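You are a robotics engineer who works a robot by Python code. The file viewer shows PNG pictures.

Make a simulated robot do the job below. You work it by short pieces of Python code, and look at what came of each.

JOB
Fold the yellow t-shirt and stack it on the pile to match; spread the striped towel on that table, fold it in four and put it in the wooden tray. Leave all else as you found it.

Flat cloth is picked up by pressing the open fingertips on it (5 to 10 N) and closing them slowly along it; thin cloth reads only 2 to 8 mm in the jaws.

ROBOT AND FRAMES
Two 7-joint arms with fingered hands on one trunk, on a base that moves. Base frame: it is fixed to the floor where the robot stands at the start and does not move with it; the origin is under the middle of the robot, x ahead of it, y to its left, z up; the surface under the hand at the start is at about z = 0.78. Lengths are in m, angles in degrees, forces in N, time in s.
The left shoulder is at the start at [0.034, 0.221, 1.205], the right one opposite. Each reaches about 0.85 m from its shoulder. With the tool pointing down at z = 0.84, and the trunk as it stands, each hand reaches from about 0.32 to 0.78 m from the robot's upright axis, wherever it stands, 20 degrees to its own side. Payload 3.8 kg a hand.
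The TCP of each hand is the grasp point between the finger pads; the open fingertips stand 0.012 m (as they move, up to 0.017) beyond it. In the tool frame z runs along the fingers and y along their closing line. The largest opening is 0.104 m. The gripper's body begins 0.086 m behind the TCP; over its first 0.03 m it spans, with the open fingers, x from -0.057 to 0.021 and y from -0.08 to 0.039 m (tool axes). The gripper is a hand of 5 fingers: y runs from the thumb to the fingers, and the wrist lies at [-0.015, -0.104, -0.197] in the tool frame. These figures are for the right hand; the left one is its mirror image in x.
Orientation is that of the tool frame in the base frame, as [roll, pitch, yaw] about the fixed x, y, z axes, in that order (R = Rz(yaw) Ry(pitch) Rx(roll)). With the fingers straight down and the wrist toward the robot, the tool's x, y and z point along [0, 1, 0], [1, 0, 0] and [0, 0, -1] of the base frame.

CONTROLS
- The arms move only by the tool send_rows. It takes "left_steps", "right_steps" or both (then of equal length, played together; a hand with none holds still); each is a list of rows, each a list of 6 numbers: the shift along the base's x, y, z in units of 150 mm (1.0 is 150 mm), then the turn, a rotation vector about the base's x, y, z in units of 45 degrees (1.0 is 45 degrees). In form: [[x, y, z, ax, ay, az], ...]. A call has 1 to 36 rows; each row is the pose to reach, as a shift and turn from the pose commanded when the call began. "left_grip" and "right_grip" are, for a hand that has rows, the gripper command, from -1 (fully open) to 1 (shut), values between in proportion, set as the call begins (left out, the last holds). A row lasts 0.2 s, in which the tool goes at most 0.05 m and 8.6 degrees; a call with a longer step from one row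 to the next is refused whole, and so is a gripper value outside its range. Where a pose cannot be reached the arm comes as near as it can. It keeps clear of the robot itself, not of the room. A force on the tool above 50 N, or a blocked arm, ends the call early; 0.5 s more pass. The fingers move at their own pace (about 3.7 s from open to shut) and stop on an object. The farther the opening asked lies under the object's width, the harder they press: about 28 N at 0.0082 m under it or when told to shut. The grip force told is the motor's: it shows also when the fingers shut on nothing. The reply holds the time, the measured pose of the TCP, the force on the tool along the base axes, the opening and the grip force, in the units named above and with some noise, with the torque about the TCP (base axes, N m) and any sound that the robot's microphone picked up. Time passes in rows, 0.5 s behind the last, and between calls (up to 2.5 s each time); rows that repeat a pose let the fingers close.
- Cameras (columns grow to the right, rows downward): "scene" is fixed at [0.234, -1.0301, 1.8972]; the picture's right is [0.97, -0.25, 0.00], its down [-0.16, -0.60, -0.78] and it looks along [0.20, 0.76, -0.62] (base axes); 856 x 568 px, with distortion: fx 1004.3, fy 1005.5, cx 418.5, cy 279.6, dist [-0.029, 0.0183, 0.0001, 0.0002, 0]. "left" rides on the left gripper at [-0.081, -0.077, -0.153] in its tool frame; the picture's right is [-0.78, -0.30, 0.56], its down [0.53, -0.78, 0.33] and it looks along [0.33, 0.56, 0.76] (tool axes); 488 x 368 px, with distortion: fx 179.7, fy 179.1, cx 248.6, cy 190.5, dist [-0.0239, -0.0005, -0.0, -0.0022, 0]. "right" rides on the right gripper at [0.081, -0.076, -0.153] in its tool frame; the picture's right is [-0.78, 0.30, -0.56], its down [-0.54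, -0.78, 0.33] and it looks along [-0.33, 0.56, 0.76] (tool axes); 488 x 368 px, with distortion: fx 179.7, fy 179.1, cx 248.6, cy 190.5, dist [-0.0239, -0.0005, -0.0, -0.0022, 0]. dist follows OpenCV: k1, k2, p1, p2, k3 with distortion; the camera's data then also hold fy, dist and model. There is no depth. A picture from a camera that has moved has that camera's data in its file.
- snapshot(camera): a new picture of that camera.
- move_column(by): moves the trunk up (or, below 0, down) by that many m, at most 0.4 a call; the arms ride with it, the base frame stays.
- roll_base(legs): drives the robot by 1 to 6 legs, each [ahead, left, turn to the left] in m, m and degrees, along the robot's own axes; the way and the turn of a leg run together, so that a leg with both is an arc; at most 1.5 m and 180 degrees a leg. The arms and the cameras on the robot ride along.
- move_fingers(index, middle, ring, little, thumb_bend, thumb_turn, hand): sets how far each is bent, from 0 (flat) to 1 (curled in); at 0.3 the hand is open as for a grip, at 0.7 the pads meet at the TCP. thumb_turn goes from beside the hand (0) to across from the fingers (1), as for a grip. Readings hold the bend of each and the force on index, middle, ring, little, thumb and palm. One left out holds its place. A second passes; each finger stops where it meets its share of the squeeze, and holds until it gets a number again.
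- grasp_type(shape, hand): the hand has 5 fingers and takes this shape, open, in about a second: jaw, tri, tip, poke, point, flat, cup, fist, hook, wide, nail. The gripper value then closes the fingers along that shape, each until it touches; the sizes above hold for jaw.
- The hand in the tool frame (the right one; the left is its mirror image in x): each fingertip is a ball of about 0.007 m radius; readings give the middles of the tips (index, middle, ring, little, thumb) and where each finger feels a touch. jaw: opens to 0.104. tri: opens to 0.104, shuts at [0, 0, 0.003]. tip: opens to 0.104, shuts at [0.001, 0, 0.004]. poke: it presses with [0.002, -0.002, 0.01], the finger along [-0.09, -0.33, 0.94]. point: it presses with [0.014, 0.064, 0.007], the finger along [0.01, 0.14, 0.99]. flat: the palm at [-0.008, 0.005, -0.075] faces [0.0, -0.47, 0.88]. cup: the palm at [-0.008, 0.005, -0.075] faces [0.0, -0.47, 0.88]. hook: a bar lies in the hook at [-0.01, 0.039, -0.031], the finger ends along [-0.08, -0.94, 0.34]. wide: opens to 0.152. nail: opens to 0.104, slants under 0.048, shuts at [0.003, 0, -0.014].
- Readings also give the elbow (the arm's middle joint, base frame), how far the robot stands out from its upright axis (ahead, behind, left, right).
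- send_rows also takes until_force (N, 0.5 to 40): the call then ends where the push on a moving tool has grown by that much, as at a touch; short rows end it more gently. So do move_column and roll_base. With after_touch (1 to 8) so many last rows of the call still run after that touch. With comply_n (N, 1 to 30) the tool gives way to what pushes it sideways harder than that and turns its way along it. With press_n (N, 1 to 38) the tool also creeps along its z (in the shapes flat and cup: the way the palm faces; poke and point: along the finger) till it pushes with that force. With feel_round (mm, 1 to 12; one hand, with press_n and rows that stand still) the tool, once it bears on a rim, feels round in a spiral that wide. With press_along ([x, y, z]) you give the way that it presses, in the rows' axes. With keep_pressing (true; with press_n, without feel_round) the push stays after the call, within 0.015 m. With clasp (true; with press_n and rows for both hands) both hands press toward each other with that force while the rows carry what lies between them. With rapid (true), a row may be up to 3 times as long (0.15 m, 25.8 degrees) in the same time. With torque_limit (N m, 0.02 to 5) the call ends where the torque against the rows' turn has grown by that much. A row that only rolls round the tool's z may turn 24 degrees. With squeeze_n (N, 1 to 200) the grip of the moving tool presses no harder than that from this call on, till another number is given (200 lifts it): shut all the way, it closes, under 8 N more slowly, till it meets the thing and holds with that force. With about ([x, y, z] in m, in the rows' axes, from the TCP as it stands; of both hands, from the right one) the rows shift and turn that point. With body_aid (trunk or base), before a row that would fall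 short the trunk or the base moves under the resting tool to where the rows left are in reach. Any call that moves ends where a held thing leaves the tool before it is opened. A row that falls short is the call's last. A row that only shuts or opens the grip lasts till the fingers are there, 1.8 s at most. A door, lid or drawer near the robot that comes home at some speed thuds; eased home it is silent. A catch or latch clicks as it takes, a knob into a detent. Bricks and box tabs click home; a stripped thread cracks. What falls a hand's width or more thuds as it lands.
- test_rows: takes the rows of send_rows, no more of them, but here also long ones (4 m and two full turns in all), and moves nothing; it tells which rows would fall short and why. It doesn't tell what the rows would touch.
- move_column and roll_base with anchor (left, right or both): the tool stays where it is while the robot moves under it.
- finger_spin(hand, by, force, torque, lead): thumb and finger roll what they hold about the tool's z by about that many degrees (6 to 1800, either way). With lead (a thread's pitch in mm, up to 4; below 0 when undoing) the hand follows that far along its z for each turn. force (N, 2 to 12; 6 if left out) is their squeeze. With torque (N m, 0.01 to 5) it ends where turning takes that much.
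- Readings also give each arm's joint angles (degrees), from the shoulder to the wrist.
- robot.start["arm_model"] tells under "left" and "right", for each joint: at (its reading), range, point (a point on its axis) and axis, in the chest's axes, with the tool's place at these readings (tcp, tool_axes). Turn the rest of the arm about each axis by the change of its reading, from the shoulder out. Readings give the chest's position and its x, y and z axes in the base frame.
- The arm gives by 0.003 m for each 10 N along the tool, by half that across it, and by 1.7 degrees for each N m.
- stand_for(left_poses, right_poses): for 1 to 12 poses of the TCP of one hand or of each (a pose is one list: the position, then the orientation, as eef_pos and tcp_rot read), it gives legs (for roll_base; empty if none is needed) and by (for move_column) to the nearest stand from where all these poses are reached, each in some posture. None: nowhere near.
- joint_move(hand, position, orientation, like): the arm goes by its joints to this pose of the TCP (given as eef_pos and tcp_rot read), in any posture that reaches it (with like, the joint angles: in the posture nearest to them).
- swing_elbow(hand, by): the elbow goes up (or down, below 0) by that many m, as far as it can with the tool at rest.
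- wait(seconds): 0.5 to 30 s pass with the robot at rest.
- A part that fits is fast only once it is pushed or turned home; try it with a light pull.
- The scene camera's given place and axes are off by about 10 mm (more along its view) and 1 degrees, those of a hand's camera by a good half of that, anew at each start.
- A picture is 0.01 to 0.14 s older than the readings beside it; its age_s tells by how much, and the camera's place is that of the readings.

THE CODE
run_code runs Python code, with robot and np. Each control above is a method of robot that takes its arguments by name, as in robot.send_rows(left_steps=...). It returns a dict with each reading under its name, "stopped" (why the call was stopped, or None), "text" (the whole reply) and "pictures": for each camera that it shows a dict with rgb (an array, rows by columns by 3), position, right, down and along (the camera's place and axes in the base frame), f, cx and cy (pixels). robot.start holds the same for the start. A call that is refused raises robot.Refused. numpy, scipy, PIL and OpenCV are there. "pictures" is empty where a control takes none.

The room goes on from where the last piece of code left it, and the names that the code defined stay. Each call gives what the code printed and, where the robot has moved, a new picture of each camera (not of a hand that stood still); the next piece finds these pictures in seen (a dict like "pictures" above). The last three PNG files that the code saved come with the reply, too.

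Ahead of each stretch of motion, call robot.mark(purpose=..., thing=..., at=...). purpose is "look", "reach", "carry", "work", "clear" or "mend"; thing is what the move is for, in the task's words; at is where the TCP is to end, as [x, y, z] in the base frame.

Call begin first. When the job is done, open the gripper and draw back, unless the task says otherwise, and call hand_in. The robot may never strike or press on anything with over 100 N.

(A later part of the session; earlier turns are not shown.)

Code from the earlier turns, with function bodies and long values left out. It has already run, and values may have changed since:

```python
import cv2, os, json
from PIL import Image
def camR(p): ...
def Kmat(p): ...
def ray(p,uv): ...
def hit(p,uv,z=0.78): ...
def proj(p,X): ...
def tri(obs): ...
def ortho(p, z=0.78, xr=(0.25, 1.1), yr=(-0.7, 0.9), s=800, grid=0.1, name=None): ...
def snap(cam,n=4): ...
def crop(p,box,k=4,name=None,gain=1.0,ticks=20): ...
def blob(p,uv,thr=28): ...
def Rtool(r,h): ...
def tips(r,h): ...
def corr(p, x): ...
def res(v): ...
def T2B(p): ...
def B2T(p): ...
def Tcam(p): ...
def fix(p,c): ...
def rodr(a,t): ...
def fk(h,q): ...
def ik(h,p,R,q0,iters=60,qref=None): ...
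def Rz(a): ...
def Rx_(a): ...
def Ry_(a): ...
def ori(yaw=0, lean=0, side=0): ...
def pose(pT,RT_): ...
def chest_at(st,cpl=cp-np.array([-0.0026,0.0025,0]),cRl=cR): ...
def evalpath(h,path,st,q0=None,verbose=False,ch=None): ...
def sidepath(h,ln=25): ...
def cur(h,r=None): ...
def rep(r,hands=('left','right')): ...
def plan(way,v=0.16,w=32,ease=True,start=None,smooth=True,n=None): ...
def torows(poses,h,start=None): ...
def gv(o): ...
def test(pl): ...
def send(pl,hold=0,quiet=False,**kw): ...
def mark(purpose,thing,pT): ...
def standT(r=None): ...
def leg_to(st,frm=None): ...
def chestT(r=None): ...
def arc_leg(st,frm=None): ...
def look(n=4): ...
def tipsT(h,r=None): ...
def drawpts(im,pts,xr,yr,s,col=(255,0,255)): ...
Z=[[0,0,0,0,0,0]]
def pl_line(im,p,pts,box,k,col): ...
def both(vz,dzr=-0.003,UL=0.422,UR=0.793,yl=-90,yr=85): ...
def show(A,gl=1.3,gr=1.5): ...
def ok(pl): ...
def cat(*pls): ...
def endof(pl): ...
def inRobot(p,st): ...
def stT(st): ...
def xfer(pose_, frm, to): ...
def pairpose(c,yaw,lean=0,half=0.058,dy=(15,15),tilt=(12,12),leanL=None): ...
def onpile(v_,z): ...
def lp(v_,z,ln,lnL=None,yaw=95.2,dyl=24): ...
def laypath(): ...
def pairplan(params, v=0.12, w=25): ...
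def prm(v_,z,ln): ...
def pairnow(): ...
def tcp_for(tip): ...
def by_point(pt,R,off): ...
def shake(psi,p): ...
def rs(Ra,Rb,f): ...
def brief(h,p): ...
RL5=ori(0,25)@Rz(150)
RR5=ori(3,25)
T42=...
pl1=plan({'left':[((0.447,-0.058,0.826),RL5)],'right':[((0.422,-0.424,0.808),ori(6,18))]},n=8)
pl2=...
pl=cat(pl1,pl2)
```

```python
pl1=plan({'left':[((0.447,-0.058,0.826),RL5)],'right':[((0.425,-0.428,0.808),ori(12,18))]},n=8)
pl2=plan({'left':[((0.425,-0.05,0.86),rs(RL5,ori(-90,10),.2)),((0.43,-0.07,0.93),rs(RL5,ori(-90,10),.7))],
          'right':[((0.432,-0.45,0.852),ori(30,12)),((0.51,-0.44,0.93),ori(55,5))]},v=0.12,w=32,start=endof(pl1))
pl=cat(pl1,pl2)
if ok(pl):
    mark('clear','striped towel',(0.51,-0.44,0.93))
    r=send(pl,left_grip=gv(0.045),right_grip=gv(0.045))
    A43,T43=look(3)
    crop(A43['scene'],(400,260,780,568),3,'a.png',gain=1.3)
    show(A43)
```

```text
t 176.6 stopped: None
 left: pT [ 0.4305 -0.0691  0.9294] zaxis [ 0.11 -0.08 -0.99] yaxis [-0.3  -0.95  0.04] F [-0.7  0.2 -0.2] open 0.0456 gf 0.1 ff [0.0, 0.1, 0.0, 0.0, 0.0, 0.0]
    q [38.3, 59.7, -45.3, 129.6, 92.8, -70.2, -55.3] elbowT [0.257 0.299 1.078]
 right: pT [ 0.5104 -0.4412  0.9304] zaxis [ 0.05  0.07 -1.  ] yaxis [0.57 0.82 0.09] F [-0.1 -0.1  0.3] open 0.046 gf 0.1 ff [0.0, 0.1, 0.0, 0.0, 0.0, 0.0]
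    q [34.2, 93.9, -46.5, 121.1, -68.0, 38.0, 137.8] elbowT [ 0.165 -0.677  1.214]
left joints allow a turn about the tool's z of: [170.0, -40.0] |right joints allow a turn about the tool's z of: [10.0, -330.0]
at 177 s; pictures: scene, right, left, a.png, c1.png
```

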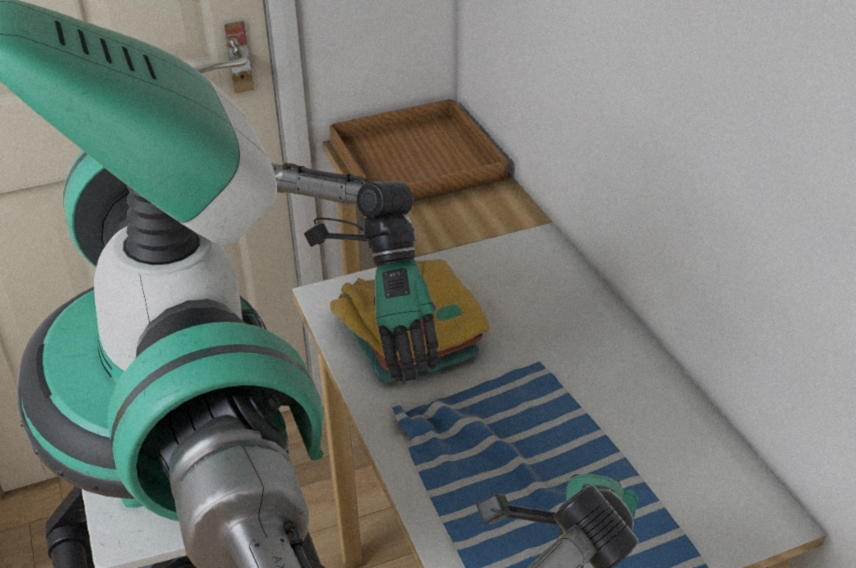

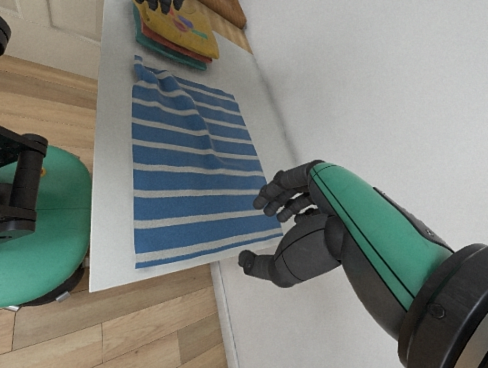

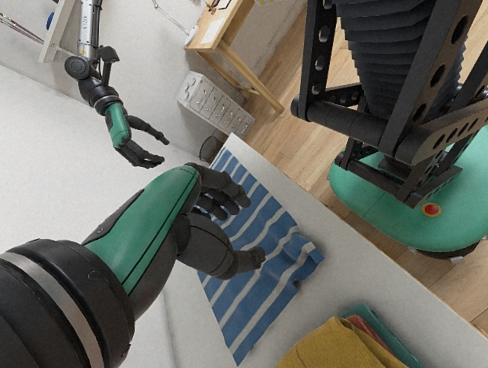

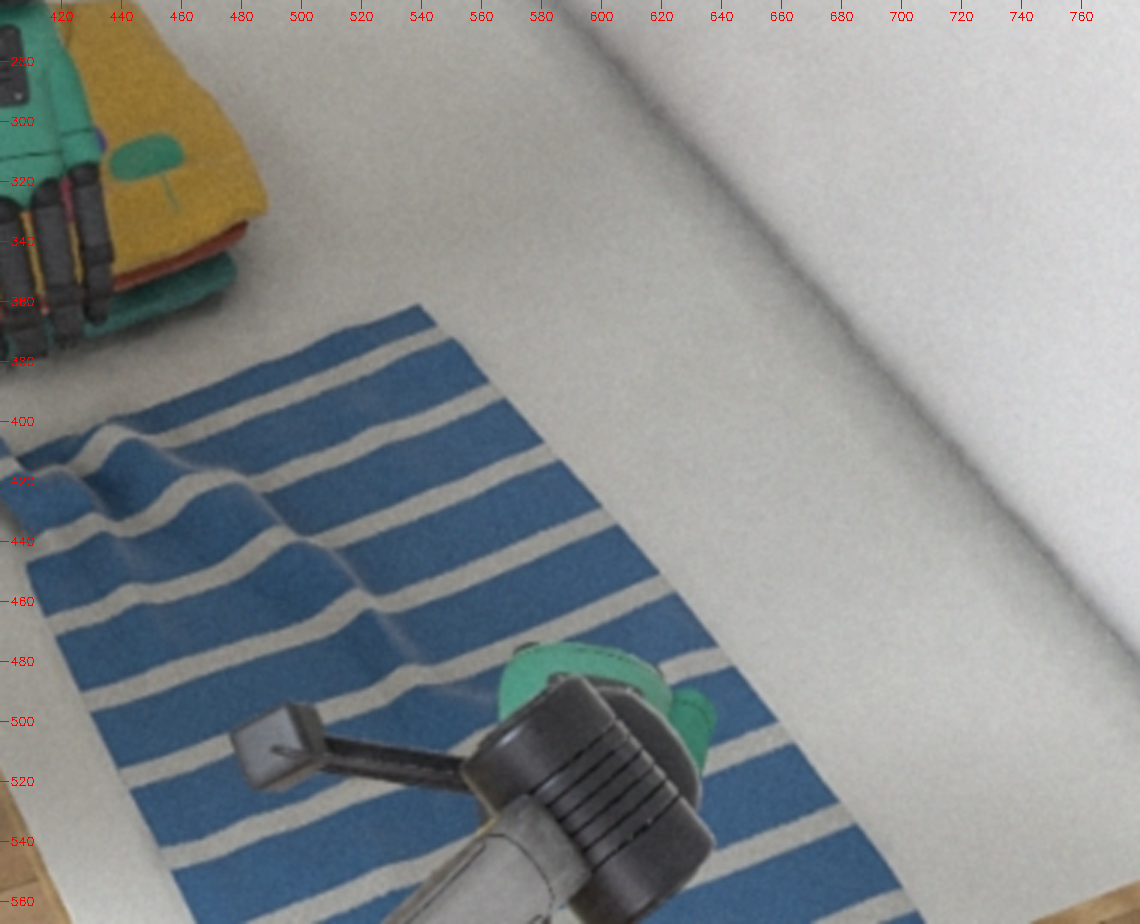

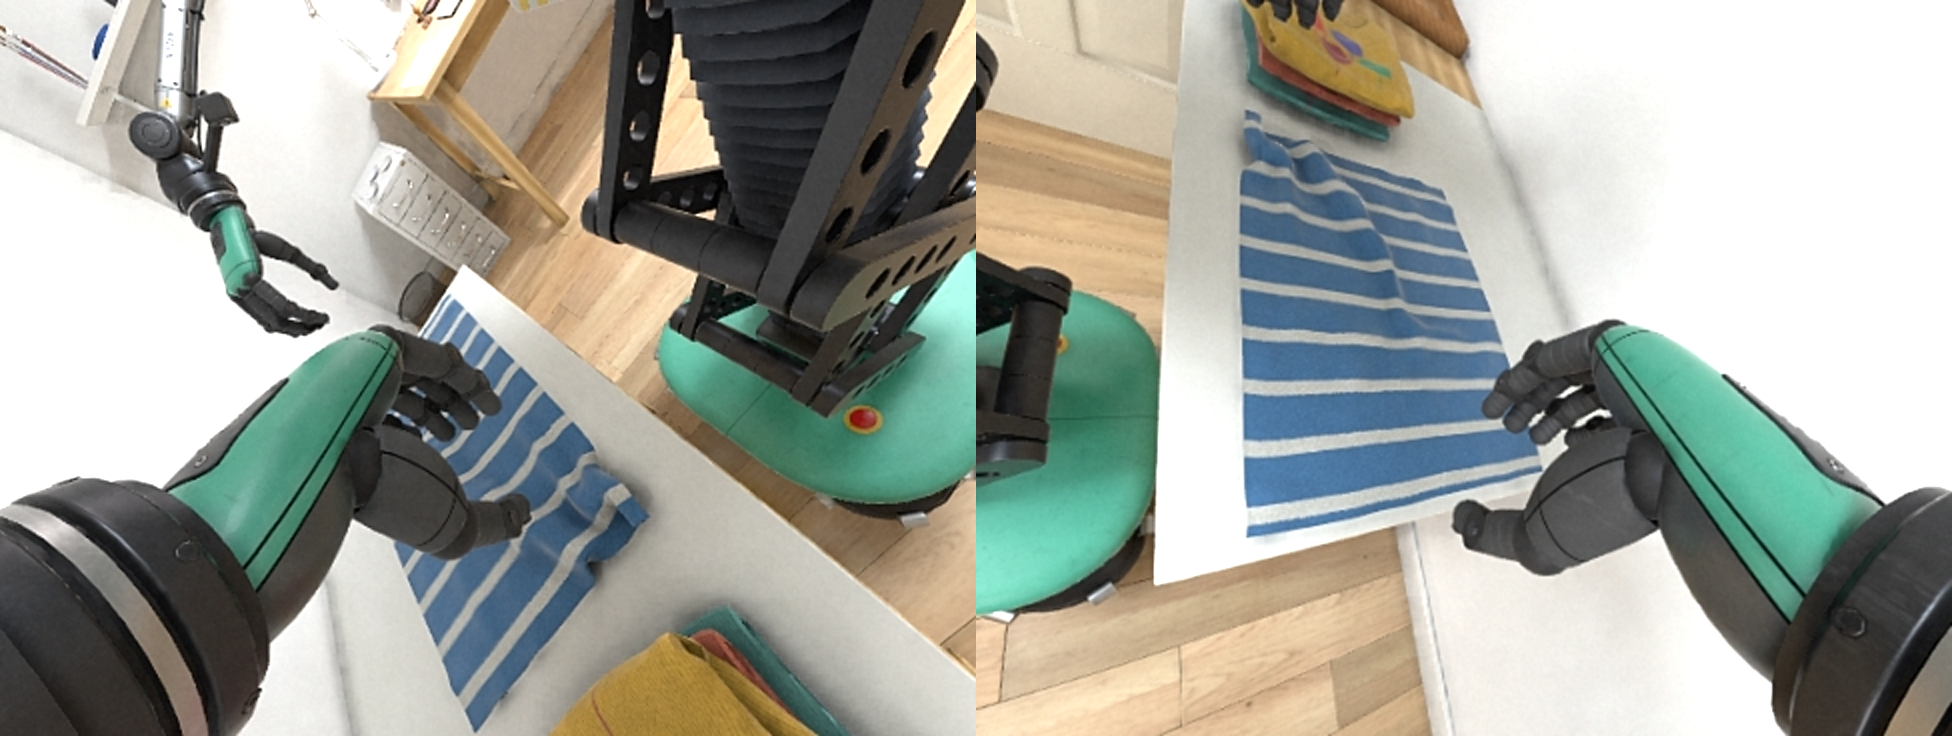

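```python
A44,T44=look(4)
xr=(0.36,0.76);yr=(-0.48,0.06)
ims=[ortho(T44[c],z=0.78,xr=xr,yr=yr,s=1700,grid=0.05) for c in ('scene','right','left')]
Image.fromarray(np.hstack(ims[:2])).save('a.png');Image.fromarray(ims[2]).save('b.png')
crop(A44['scene'],(380,370,520,470),8,'c.png',gain=1.4,ticks=10)
```

```text
at 177 s; pictures: a.png, b.png, c.png
```

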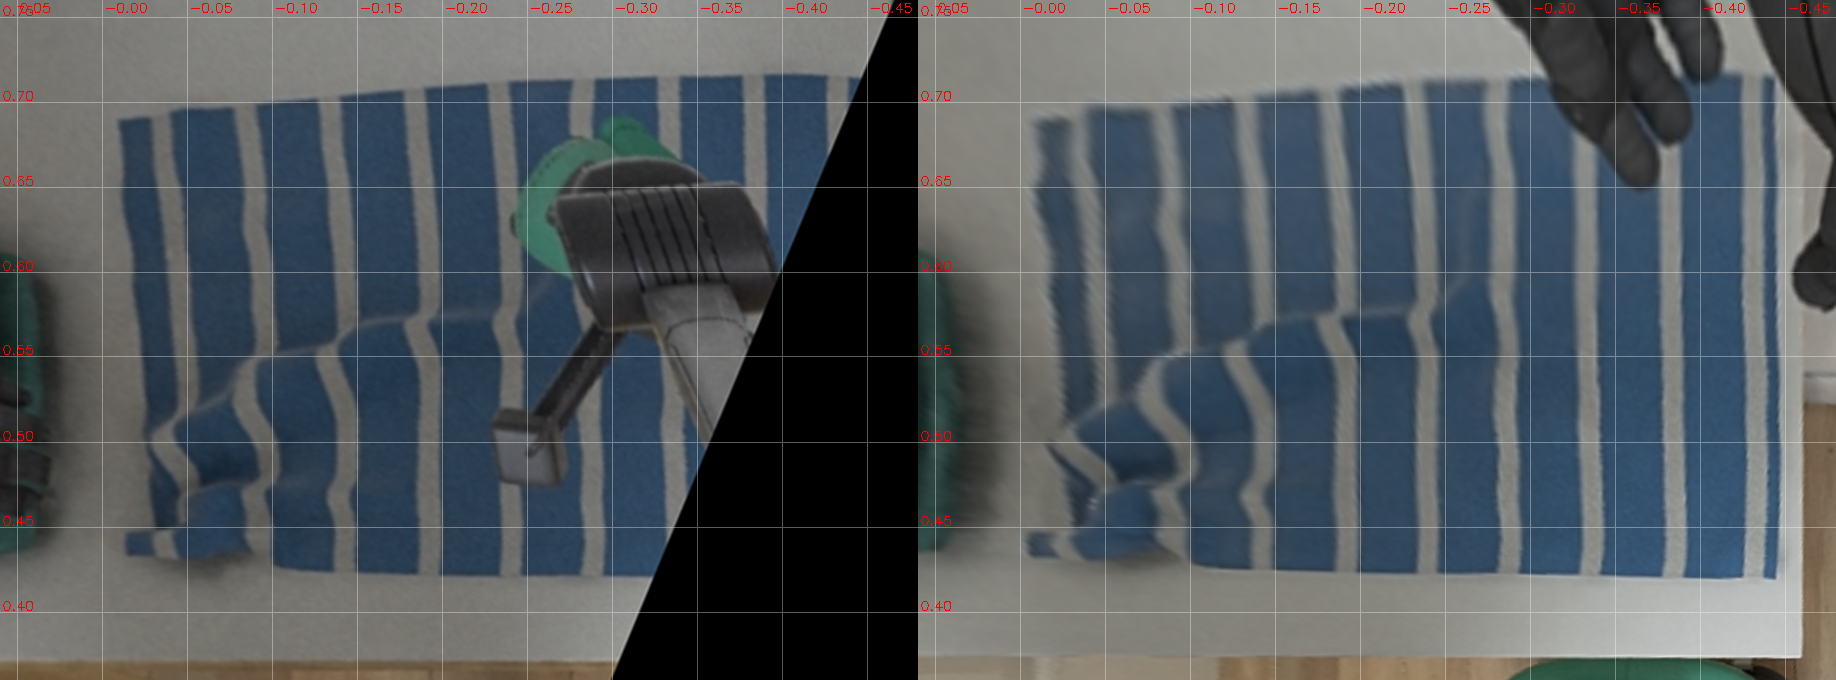

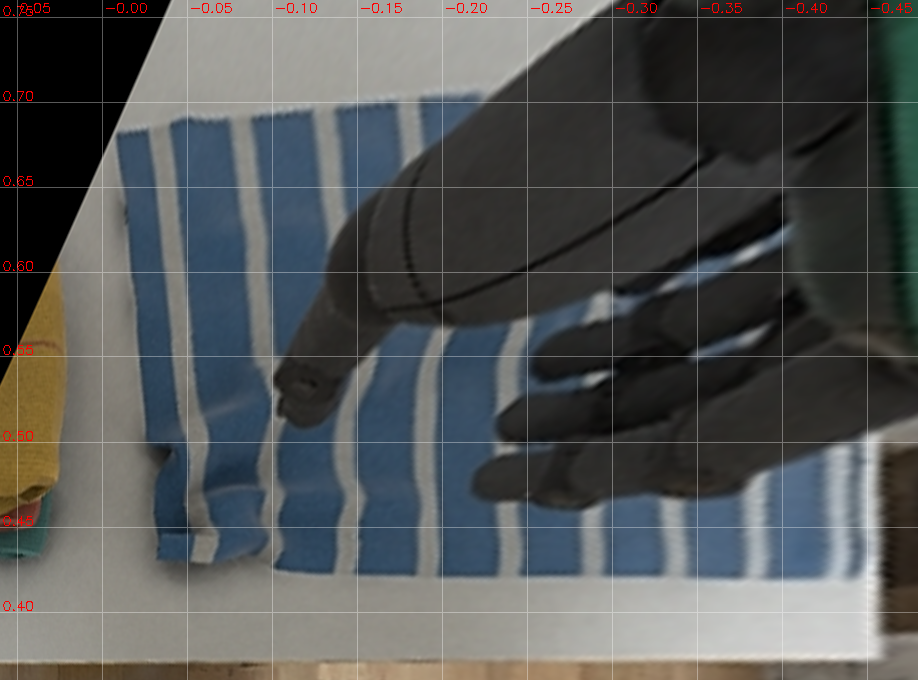

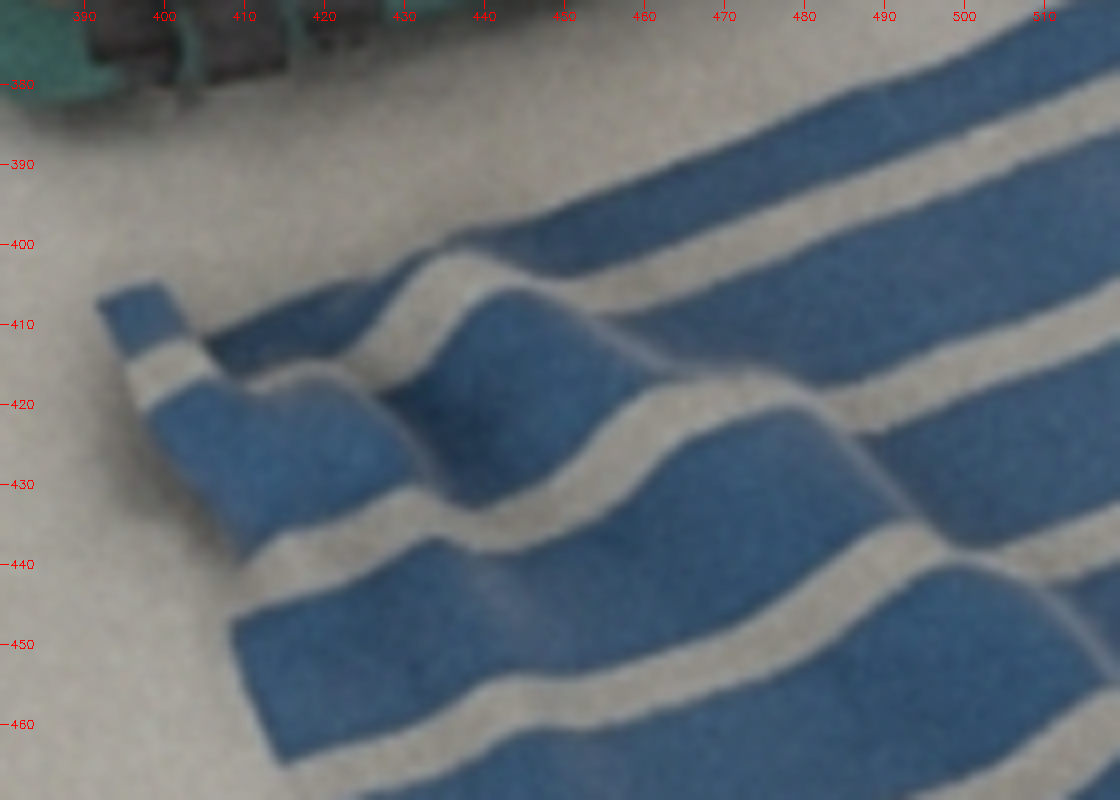

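```python
Rsm=Ry_(-7)@ori(-90,0)
print(np.round(Rsm,2))
pl=plan({'left':[((0.436,-0.083,0.84),Rsm),((0.438,-0.085,0.796),Rsm)]},v=0.12,w=32)
p2=plan({'left':[((0.404,-0.081,0.79),Rsm)]},v=0.04,start={'left':((0.438,-0.085,0.79),Rsm)})
if ok(cat(pl,p2)):
    mark('reach','striped towel',(0.438,-0.085,0.79))
    r=send(pl,quiet=True)
    mark('work','striped towel',(0.404,-0.081,0.79))
    p0=cur('left')[0]
    seq={'left':[(p0,Rsm)]*4+[(p0+np.array([-0.034,0.004,0])*f,Rsm) for f in (0.08,0.22,0.4,0.58,0.76,0.92,1.0)]}
    r=send(seq,press_n=4,press_along=[0,0,-1])
    A45,T45=look(3)
    crop(A45['scene'],(340,330,620,560),4,'a.png',gain=1.3)
    ortho(T45['right'],z=0.78,xr=xr,yr=yr,s=1700,grid=0.05,name='b.png')
```

```text
[[ 0.99  0.    0.12]
 [ 0.   -1.    0.  ]
 [ 0.12  0.   -0.99]]
t 181.4 stopped: None
 left: pT [ 0.4052 -0.0821  0.7921] zaxis [ 0.12 -0.   -0.99] yaxis [ 0.01 -1.    0.  ] F [0.7 0.2 3.7] open 0.0456 gf 0.2 ff [0.0, 0.0, 0.0, 0.0, 0.0, 0.1]
    q [21.8, 58.3, -55.7, 127.3, 60.9, -49.5, -38.7] elbowT [0.215 0.293 1.043]
left joints allow a turn about the tool's z of: [230.0, -120.0]
at 181 s; pictures: scene, left, a.png, b.png
```

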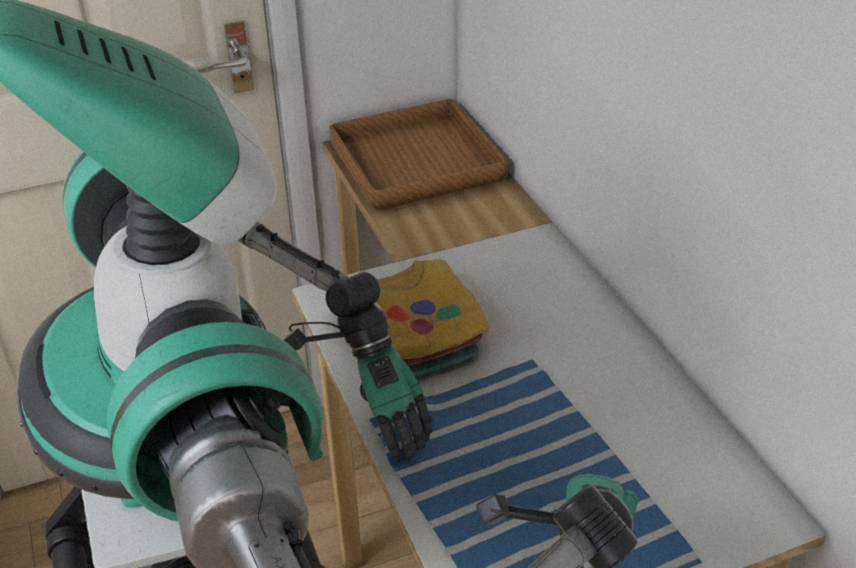

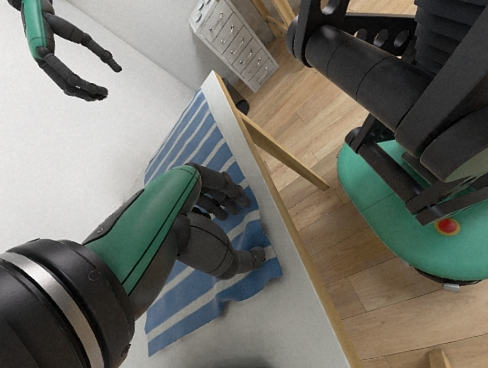

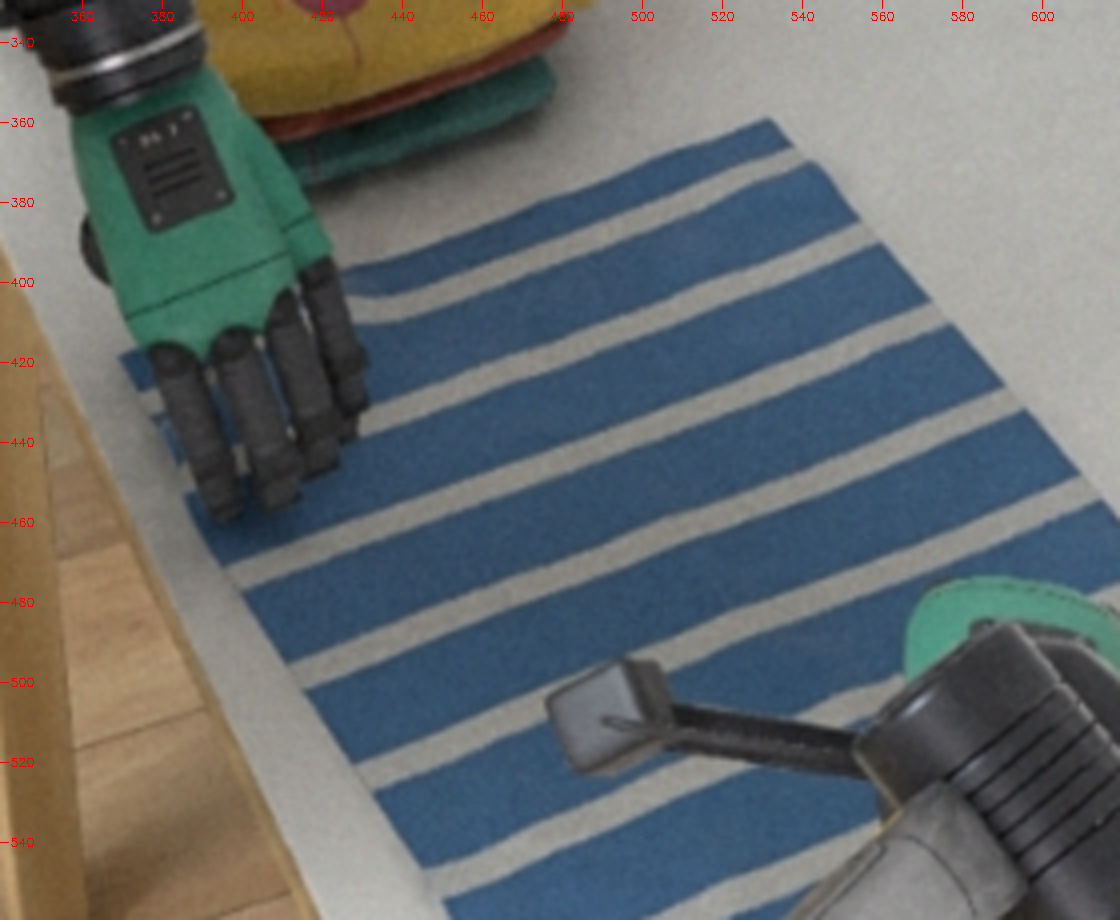

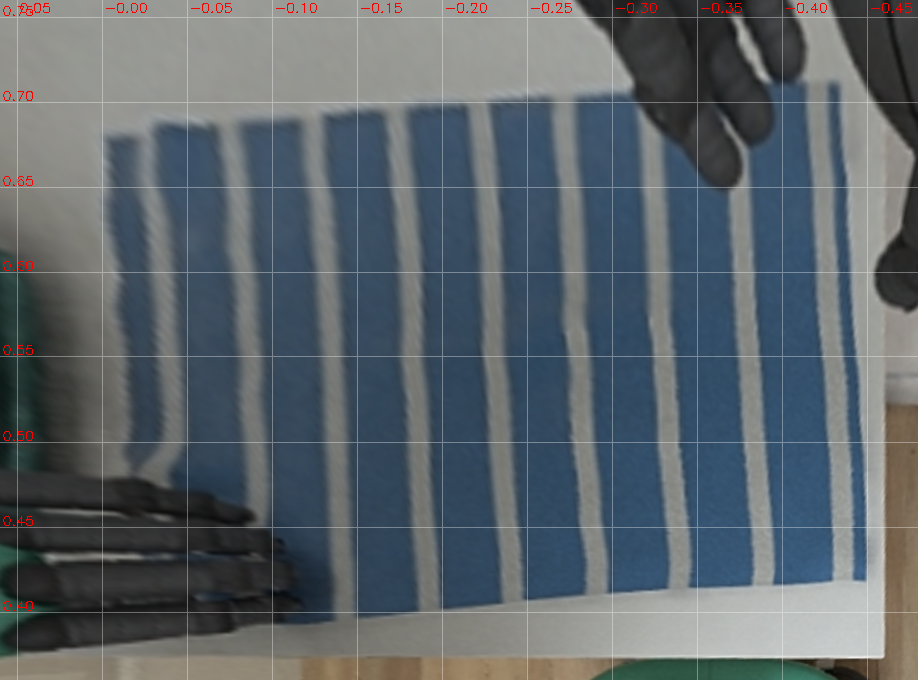

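```python
A46,T46=look(4)
crop(A46['left'],(135,240,300,368),8,'a.png',gain=1.5,ticks=10)
crop(A44['left'],(215,220,345,368),8,'b.png',gain=1.4,ticks=10)
crop(A46['scene'],(420,345,560,425),9,'c.png',gain=1.4,ticks=10)
```

```text
at 181 s; pictures: a.png, b.png, c.png
```

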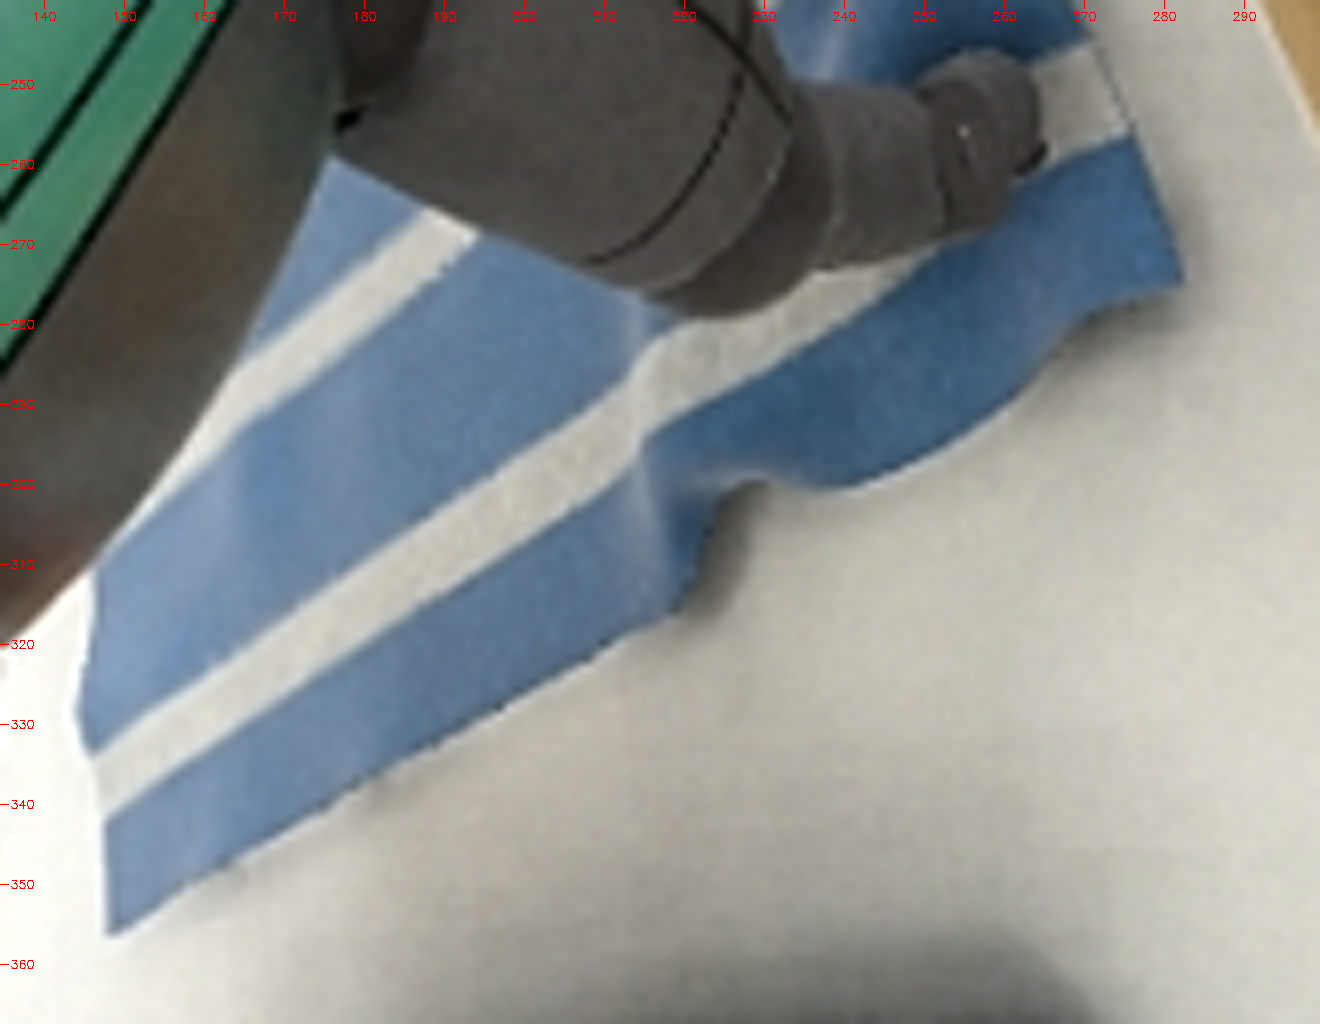

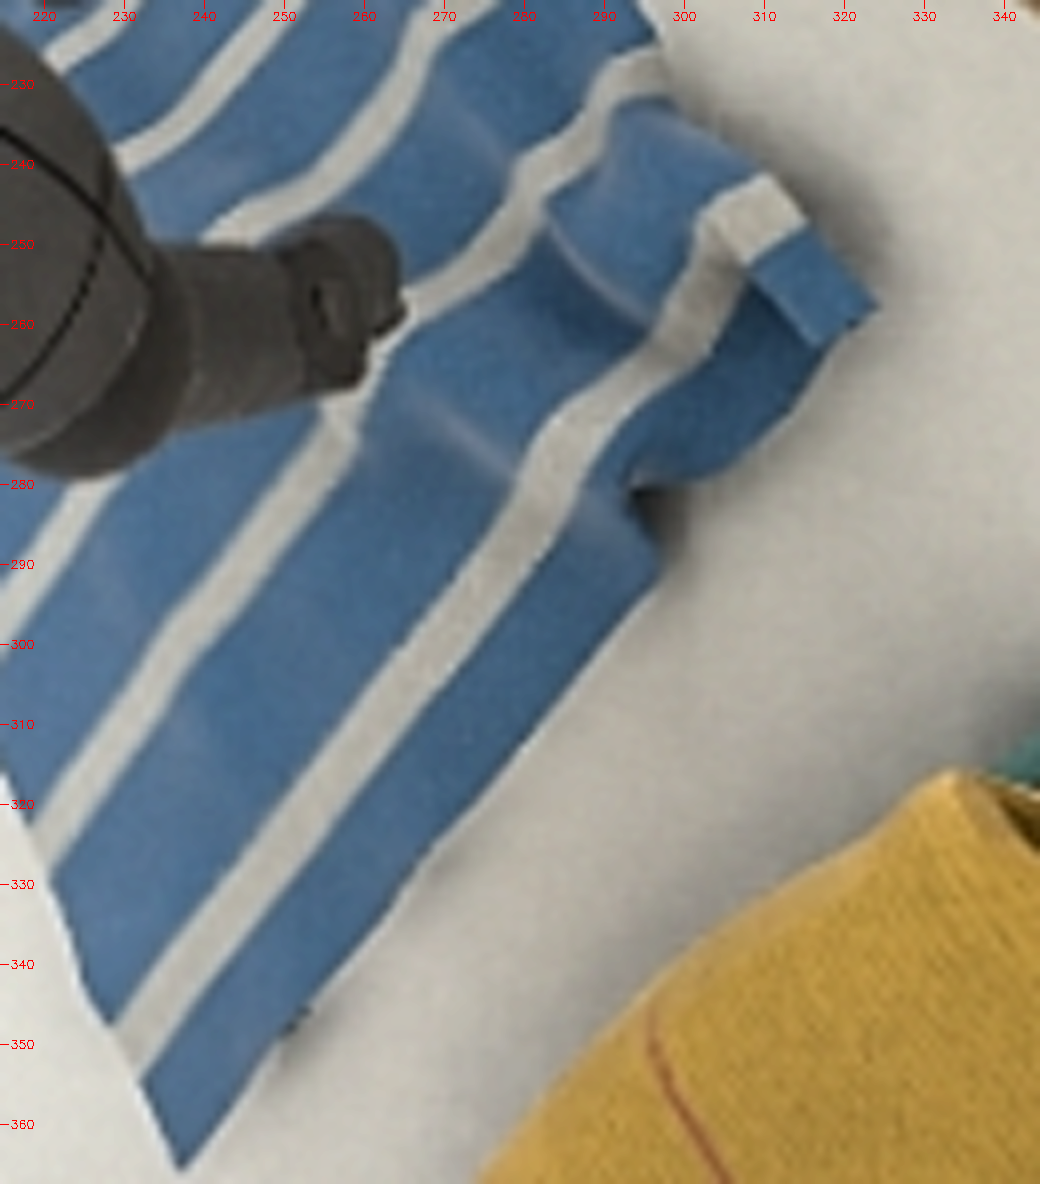

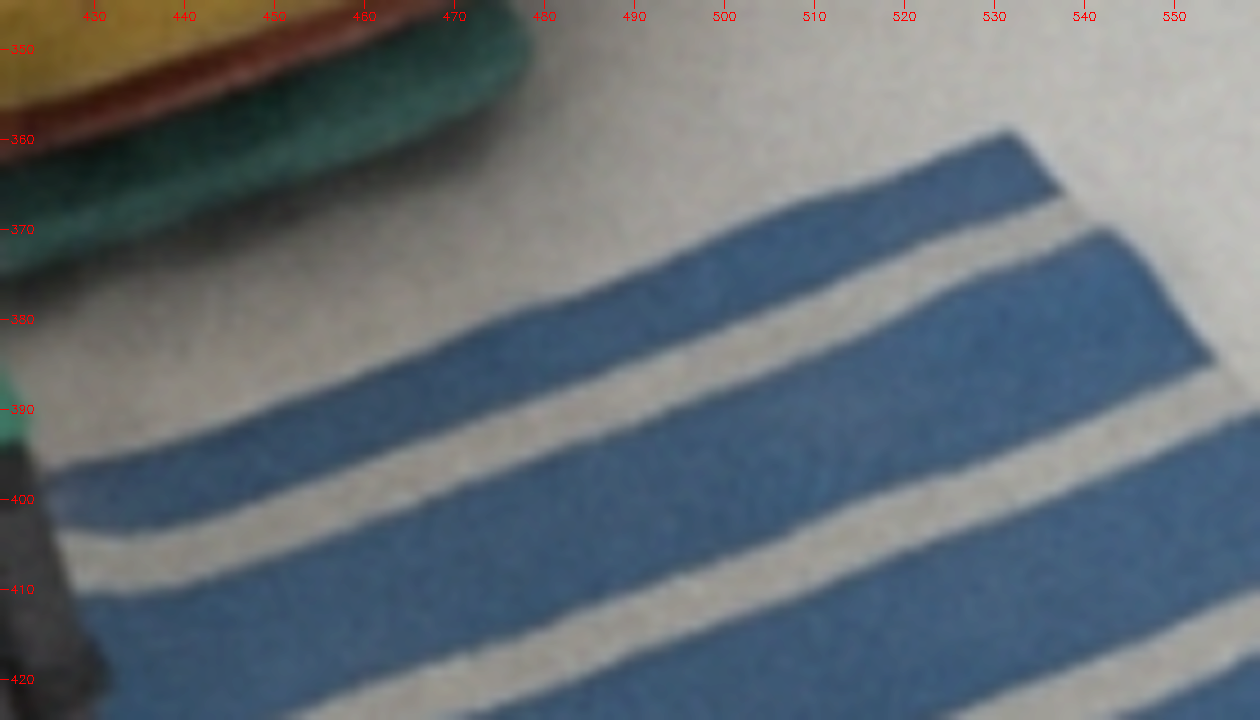

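```python
def prof(cam,a,b,z=0.779,n=1200):
    P=np.linspace(np.r_[a,z],np.r_[b,z],n);uv=proj(cam,P).astype(np.float32)
    c=cv2.remap(cam['rgb'].astype(np.float32),uv[:,0][None],uv[:,1][None],cv2.INTER_LINEAR)[0]
    s=(c[:,2]-c[:,0])/(c.sum(1)+1)*3
    s=np.convolve(s,np.ones(5)/5,'same')
    g=c[:,0]/np.percentile(c[:,0],85)
    lo=np.percentile(c[:,0],25);hi=np.percentile(c[:,0],88)
    m=(np.convolve(c[:,0],np.ones(5)/5,'same')<(lo+hi)/2)&(s>0.1)
    i=np.nonzero(np.diff(m.astype(int)))[0]
    return P[i]
for cn in ('right','scene'):
    for u in (0.44,0.52,0.58,0.62,0.67):
        print(cn,u,np.round(prof(T46[cn],(u,0.015),(u,-0.458))[:,1],3))
    for v in (-0.16,-0.2,-0.25,-0.3,-0.4):
        print(cn,v,np.round(prof(T46[cn],(0.378,v),(0.76,v))[:,0],3))
```

```text
right 0.44 [-0.1   -0.134 -0.145 -0.183 -0.196 -0.232 -0.245 -0.282 -0.295 -0.332 -0.346 -0.381 -0.395 -0.429 -0.443 -0.449]
right 0.52 [-0.014 -0.035 -0.046 -0.08  -0.093 -0.129 -0.142 -0.178 -0.191 -0.226 -0.239 -0.275 -0.288 -0.326 -0.338 -0.376 -0.389 -0.425 -0.439 -0.445]
right 0.58 [-0.007 -0.029 -0.042 -0.077 -0.09  -0.126 -0.139 -0.175 -0.187 -0.223 -0.235 -0.271 -0.283 -0.321 -0.334 -0.372 -0.384 -0.42  -0.434 -0.441]
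right 0.62 [-0.005 -0.025 -0.039 -0.073 -0.086 -0.123 -0.136 -0.173 -0.185 -0.222 -0.234 -0.269 -0.282 -0.32  -0.332 -0.37  -0.383 -0.419 -0.432 -0.438]
right 0.67 [-0.002 -0.019 -0.03  -0.069 -0.083 -0.117 -0.13  -0.168 -0.18  -0.217 -0.23  -0.266 -0.279 -0.316 -0.329 -0.348 -0.38  -0.416 -0.428 -0.436]
right -0.16 [0.397 0.696]
right -0.2 [0.402 0.699]
right -0.25 [0.407 0.703]
right -0.3 [0.411 0.706]
right -0.4 [0.418 0.419 0.431 0.679 0.699 0.705 0.711 0.72 ]
scene 0.44 [ 0.015  0.    -0.    -0.024 -0.028 -0.106 -0.118 -0.331 -0.333]
scene 0.52 [-0.014 -0.034 -0.047 -0.08  -0.093 -0.129 -0.142 -0.179 -0.191 -0.227 -0.24  -0.259 -0.289 -0.326 -0.34  -0.344]
scene 0.58 [-0.008 -0.029 -0.042 -0.077 -0.09  -0.126 -0.14  -0.176 -0.188 -0.224 -0.237 -0.271]
scene 0.62 [-0.005 -0.025 -0.039 -0.073 -0.088 -0.123 -0.137 -0.173 -0.187 -0.222 -0.236 -0.267 -0.268 -0.271 -0.317 -0.319 -0.388 -0.408]
scene 0.67 [-0.002 -0.02  -0.032 -0.069 -0.083 -0.118 -0.131 -0.168 -0.182 -0.219 -0.232 -0.368 -0.381 -0.418]
scene -0.16 [0.396 0.696]
scene -0.2 [0.4   0.699]
scene -0.25 [0.405 0.476 0.517 0.703]
scene -0.3 [0.41  0.555 0.667 0.706]
scene -0.4 [0.601 0.711]
at 181 s; pictures: none, as the robot has not moved
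```

```python
PL=np.array([0.43,-0.236,0.80]);PR=np.array([0.665,-0.2215,0.80])
RLm=ori(-87,0);RRm=ori(91,0)
RRc=cur('right')[1]
way={'left':[((0.408,-0.09,0.825),Rsm),((0.424,-0.19,0.845),rs(Rsm,RLm,.7)),(PL+[0,0.003,0.025],RLm),(PL,RLm)],
     'right':[((0.535,-0.41,0.92),rs(RRc,RRm,.2)),((0.625,-0.28,0.87),rs(RRc,RRm,.8)),(PR+[-0.003,-0.004,0.027],RRm),(PR,RRm)]}
pl=plan(way,v=0.15,w=32)
# test the lift and lay-down that follow
lift=plan({'left':[((0.44,-0.20,0.90),RLm),((0.45,-0.15,1.0),ori(-90,0))],'right':[((0.675,-0.192,0.90),RRm),((0.685,-0.15,1.0),ori(90,8))]},v=0.16,start=endof(pl))
lay=plan({'left':[((0.45,-0.35,0.805),ori(-90,-20))],'right':[((0.685,-0.35,0.805),ori(90,20))]},v=0.2,start=endof(lift))
print(len(pl['left']),len(lift['left']),len(lay['left']))
full=cat(cat(pl,lift),lay)
print(ok(full),brief('left',full['left']),brief('right',full['right']))
```

```text
13 9 9
True maxerr 0.0002 minmargin 13.5 qend [ 64.  -5. -89.  76.  62. -70.  -8.] maxerr 0.0003 minmargin 18.4 qend [ 67.  22. -72.  20. -48.  81.  70.]
at 181 s; pictures: scene
```

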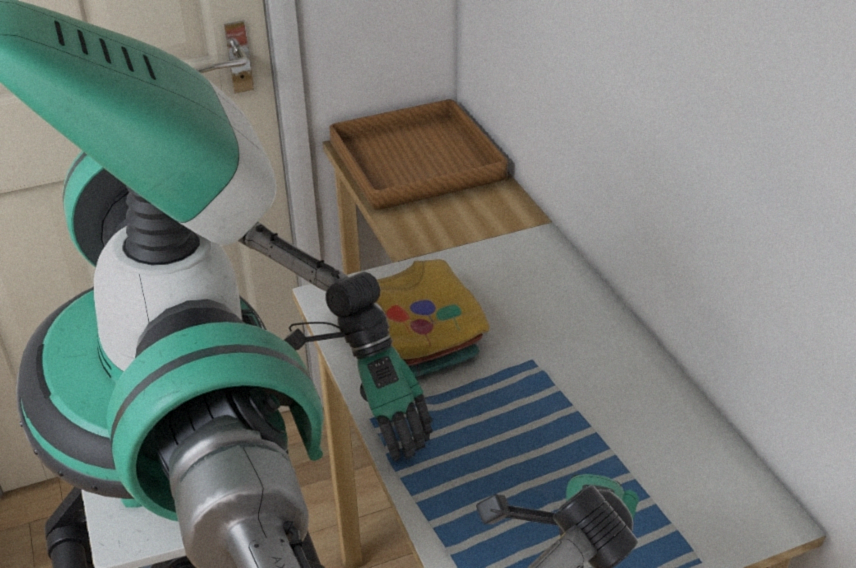

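```python
mark('reach','striped towel',PR-[0,0,0.01])
r=send(pl)
A47,T47=look(3)
print(np.round(tipsT('left'),4));print(np.round(tipsT('right'),4))
ims=[]
for c in ('left','right'):
    im=ortho(T47[c],z=0.779,xr=xr,yr=yr,s=1700,grid=0.05)
    drawpts(im,np.vstack([tipsT('left'),tipsT('right')]),xr,yr,1700);ims.append(im)
Image.fromarray(np.hstack(ims)).save('a.png')
for cn in ('left','right'):
    for u in (0.41,0.44,0.55,0.62,0.66):
        print(cn,u,np.round(prof(T47[cn],(u,0.015),(u,-0.458))[:,1],3))
```

```text
t 184.5 stopped: None
 left: pT [ 0.4284 -0.2347  0.7981] zaxis [ 0.    0.01 -1.  ] yaxis [ 0.05 -1.   -0.01] F [-0.2 -0.1 -0.1] open 0.0456 gf 0.0 ff [0.0, 0.0, 0.1, 0.0, 0.1, 0.0]
    q [33.6, 26.3, -63.7, 110.3, 51.0, -64.1, -22.9] elbowT [0.291 0.163 0.971]
 right: pT [ 0.6652 -0.2204  0.7998] zaxis [-0.  0. -1.] yaxis [-0.02  1.    0.  ] F [-0.1  0.   0. ] open 0.046 gf 0.1 ff [0.0, 0.1, 0.1, 0.1, 0.0, 0.0]
    q [59.1, 19.4, -59.2, 55.0, -91.5, 68.8, 108.4] elbowT [ 0.386 -0.458  1.051]
left joints allow a turn about the tool's z of: [170.0, -110.0] |right joints allow a turn about the tool's z of: [40.0, -20.0]
[[ 0.4238 -0.2647  0.7937]
 [ 0.4404 -0.2643  0.7934]
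 [ 0.4579 -0.2636  0.7975]
 [ 0.4727 -0.2646  0.8107]
 [ 0.427  -0.2046  0.7949]]
[[ 0.6583 -0.1908  0.795 ]
 [ 0.6751 -0.19    0.7959]
 [ 0.6923 -0.1894  0.7995]
 [ 0.7078 -0.1877  0.8128]
 [ 0.6667 -0.251   0.7964]]
left 0.41 [-0.11  -0.136 -0.148 -0.186 -0.198 -0.236 -0.247 -0.284 -0.296 -0.316]
left 0.44 [-0.113 -0.133 -0.147 -0.183 -0.215 -0.231 -0.245 -0.277 -0.308 -0.312]
left 0.55 [-0.124 -0.127 -0.195 -0.2   -0.202 -0.205 -0.206 -0.223 -0.33  -0.335 -0.336 -0.359]
left 0.62 [-0.215 -0.221 -0.28  -0.288 -0.308 -0.318]
left 0.66 [-0.134 -0.135 -0.256 -0.28  -0.288 -0.297]
right 0.41 [-0.014 -0.034 -0.059 -0.077 -0.095 -0.114 -0.121 -0.128 -0.147 -0.179]
right 0.44 [-0.043 -0.077 -0.093 -0.128 -0.144 -0.18  -0.195 -0.232]
right 0.55 [-0.011 -0.028 -0.042 -0.078 -0.091 -0.127 -0.138 -0.173 -0.186 -0.222 -0.235 -0.273 -0.286 -0.322 -0.335 -0.353]
right 0.62 [-0.001 -0.022 -0.037 -0.071 -0.084 -0.121 -0.135 -0.171 -0.184 -0.22  -0.233 -0.269 -0.282 -0.318 -0.331 -0.348]
right 0.66 [-0.035 -0.065 -0.085 -0.114 -0.131 -0.166 -0.18  -0.216 -0.23  -0.265 -0.28  -0.315 -0.329 -0.34 ]
at 184 s; pictures: scene, right, left, a.png
```

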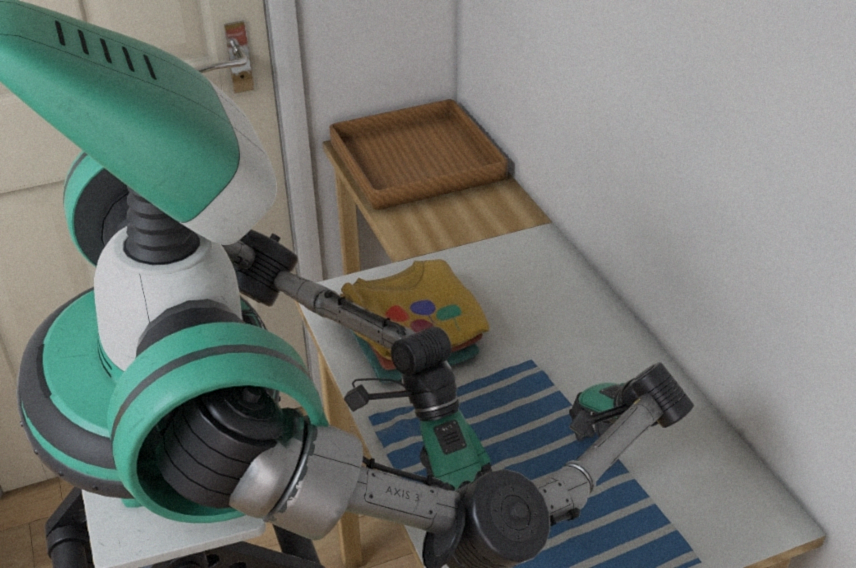

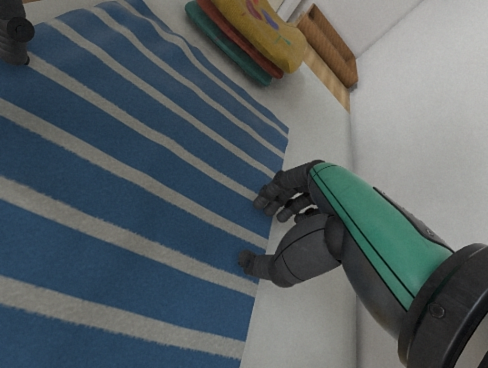

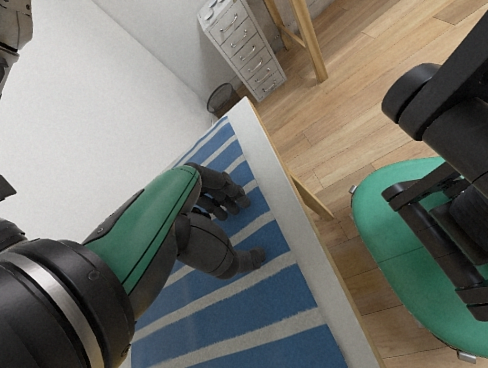

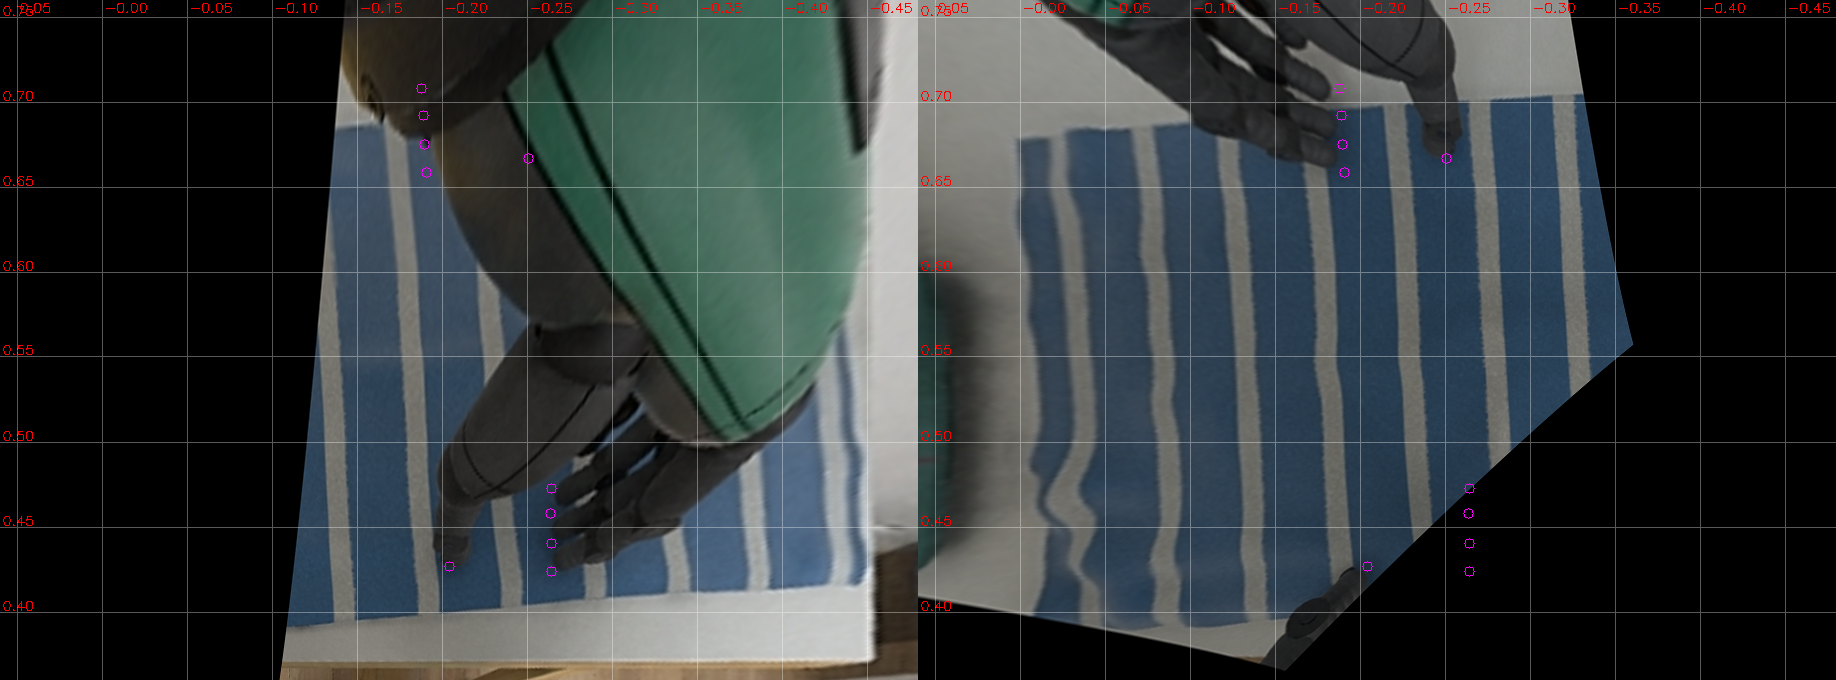

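```python
mark('reach','striped towel',PR-[0,0,0.01])
pl={'left':[(np.array([0.4295,-0.236,0.795]),RLm)],'right':[(np.array([0.664,-0.2203,0.795]),RRm)]}
r=send(pl,hold=4,press_n=7,quiet=True);print(cur('left')[0],cur('right')[0],r['left_contact_force'],r['right_contact_force'])
r=rep(robot.send_rows(left_steps=Z*10,right_steps=Z*10,left_grip=1,right_grip=1,press_n=7),('left','right'))
A48,T48=look(3)
show(A48)
```

```text
[ 0.4294 -0.2368  0.7911] [ 0.6639 -0.2194  0.7881] [-0.4, 0.5, 6.3] [-0.6, -0.7, 8.3]
t 190.9 stopped: None
 left: pT [ 0.4311 -0.2365  0.7925] zaxis [ 0.01 -0.01 -1.  ] yaxis [ 0.05 -1.    0.01] F [ 2.8 -0.2  7.7] open 0.0 gf 27.9 ff [0.1, 0.0, 0.0, 0.0, 0.0, 0.0]
    q [33.3, 26.0, -63.7, 108.9, 51.3, -62.5, -24.1] elbowT [0.289 0.162 0.97 ]
 right: pT [ 0.6632 -0.2199  0.7889] zaxis [ 0.  0. -1.] yaxis [-0.02  1.    0.  ] F [-2.3 -0.1  6.2] open 0.0 gf 28.5 ff [0.0, 0.0, 0.1, 0.1, 0.0, 0.0]
    q [58.3, 19.0, -59.4, 53.9, -91.5, 67.5, 107.4] elbowT [ 0.385 -0.455  1.048]
left joints allow a turn about the tool's z of: [170.0, -110.0] |right joints allow a turn about the tool's z of: [40.0, -20.0]
at 191 s; pictures: scene, right, left, c1.png
```

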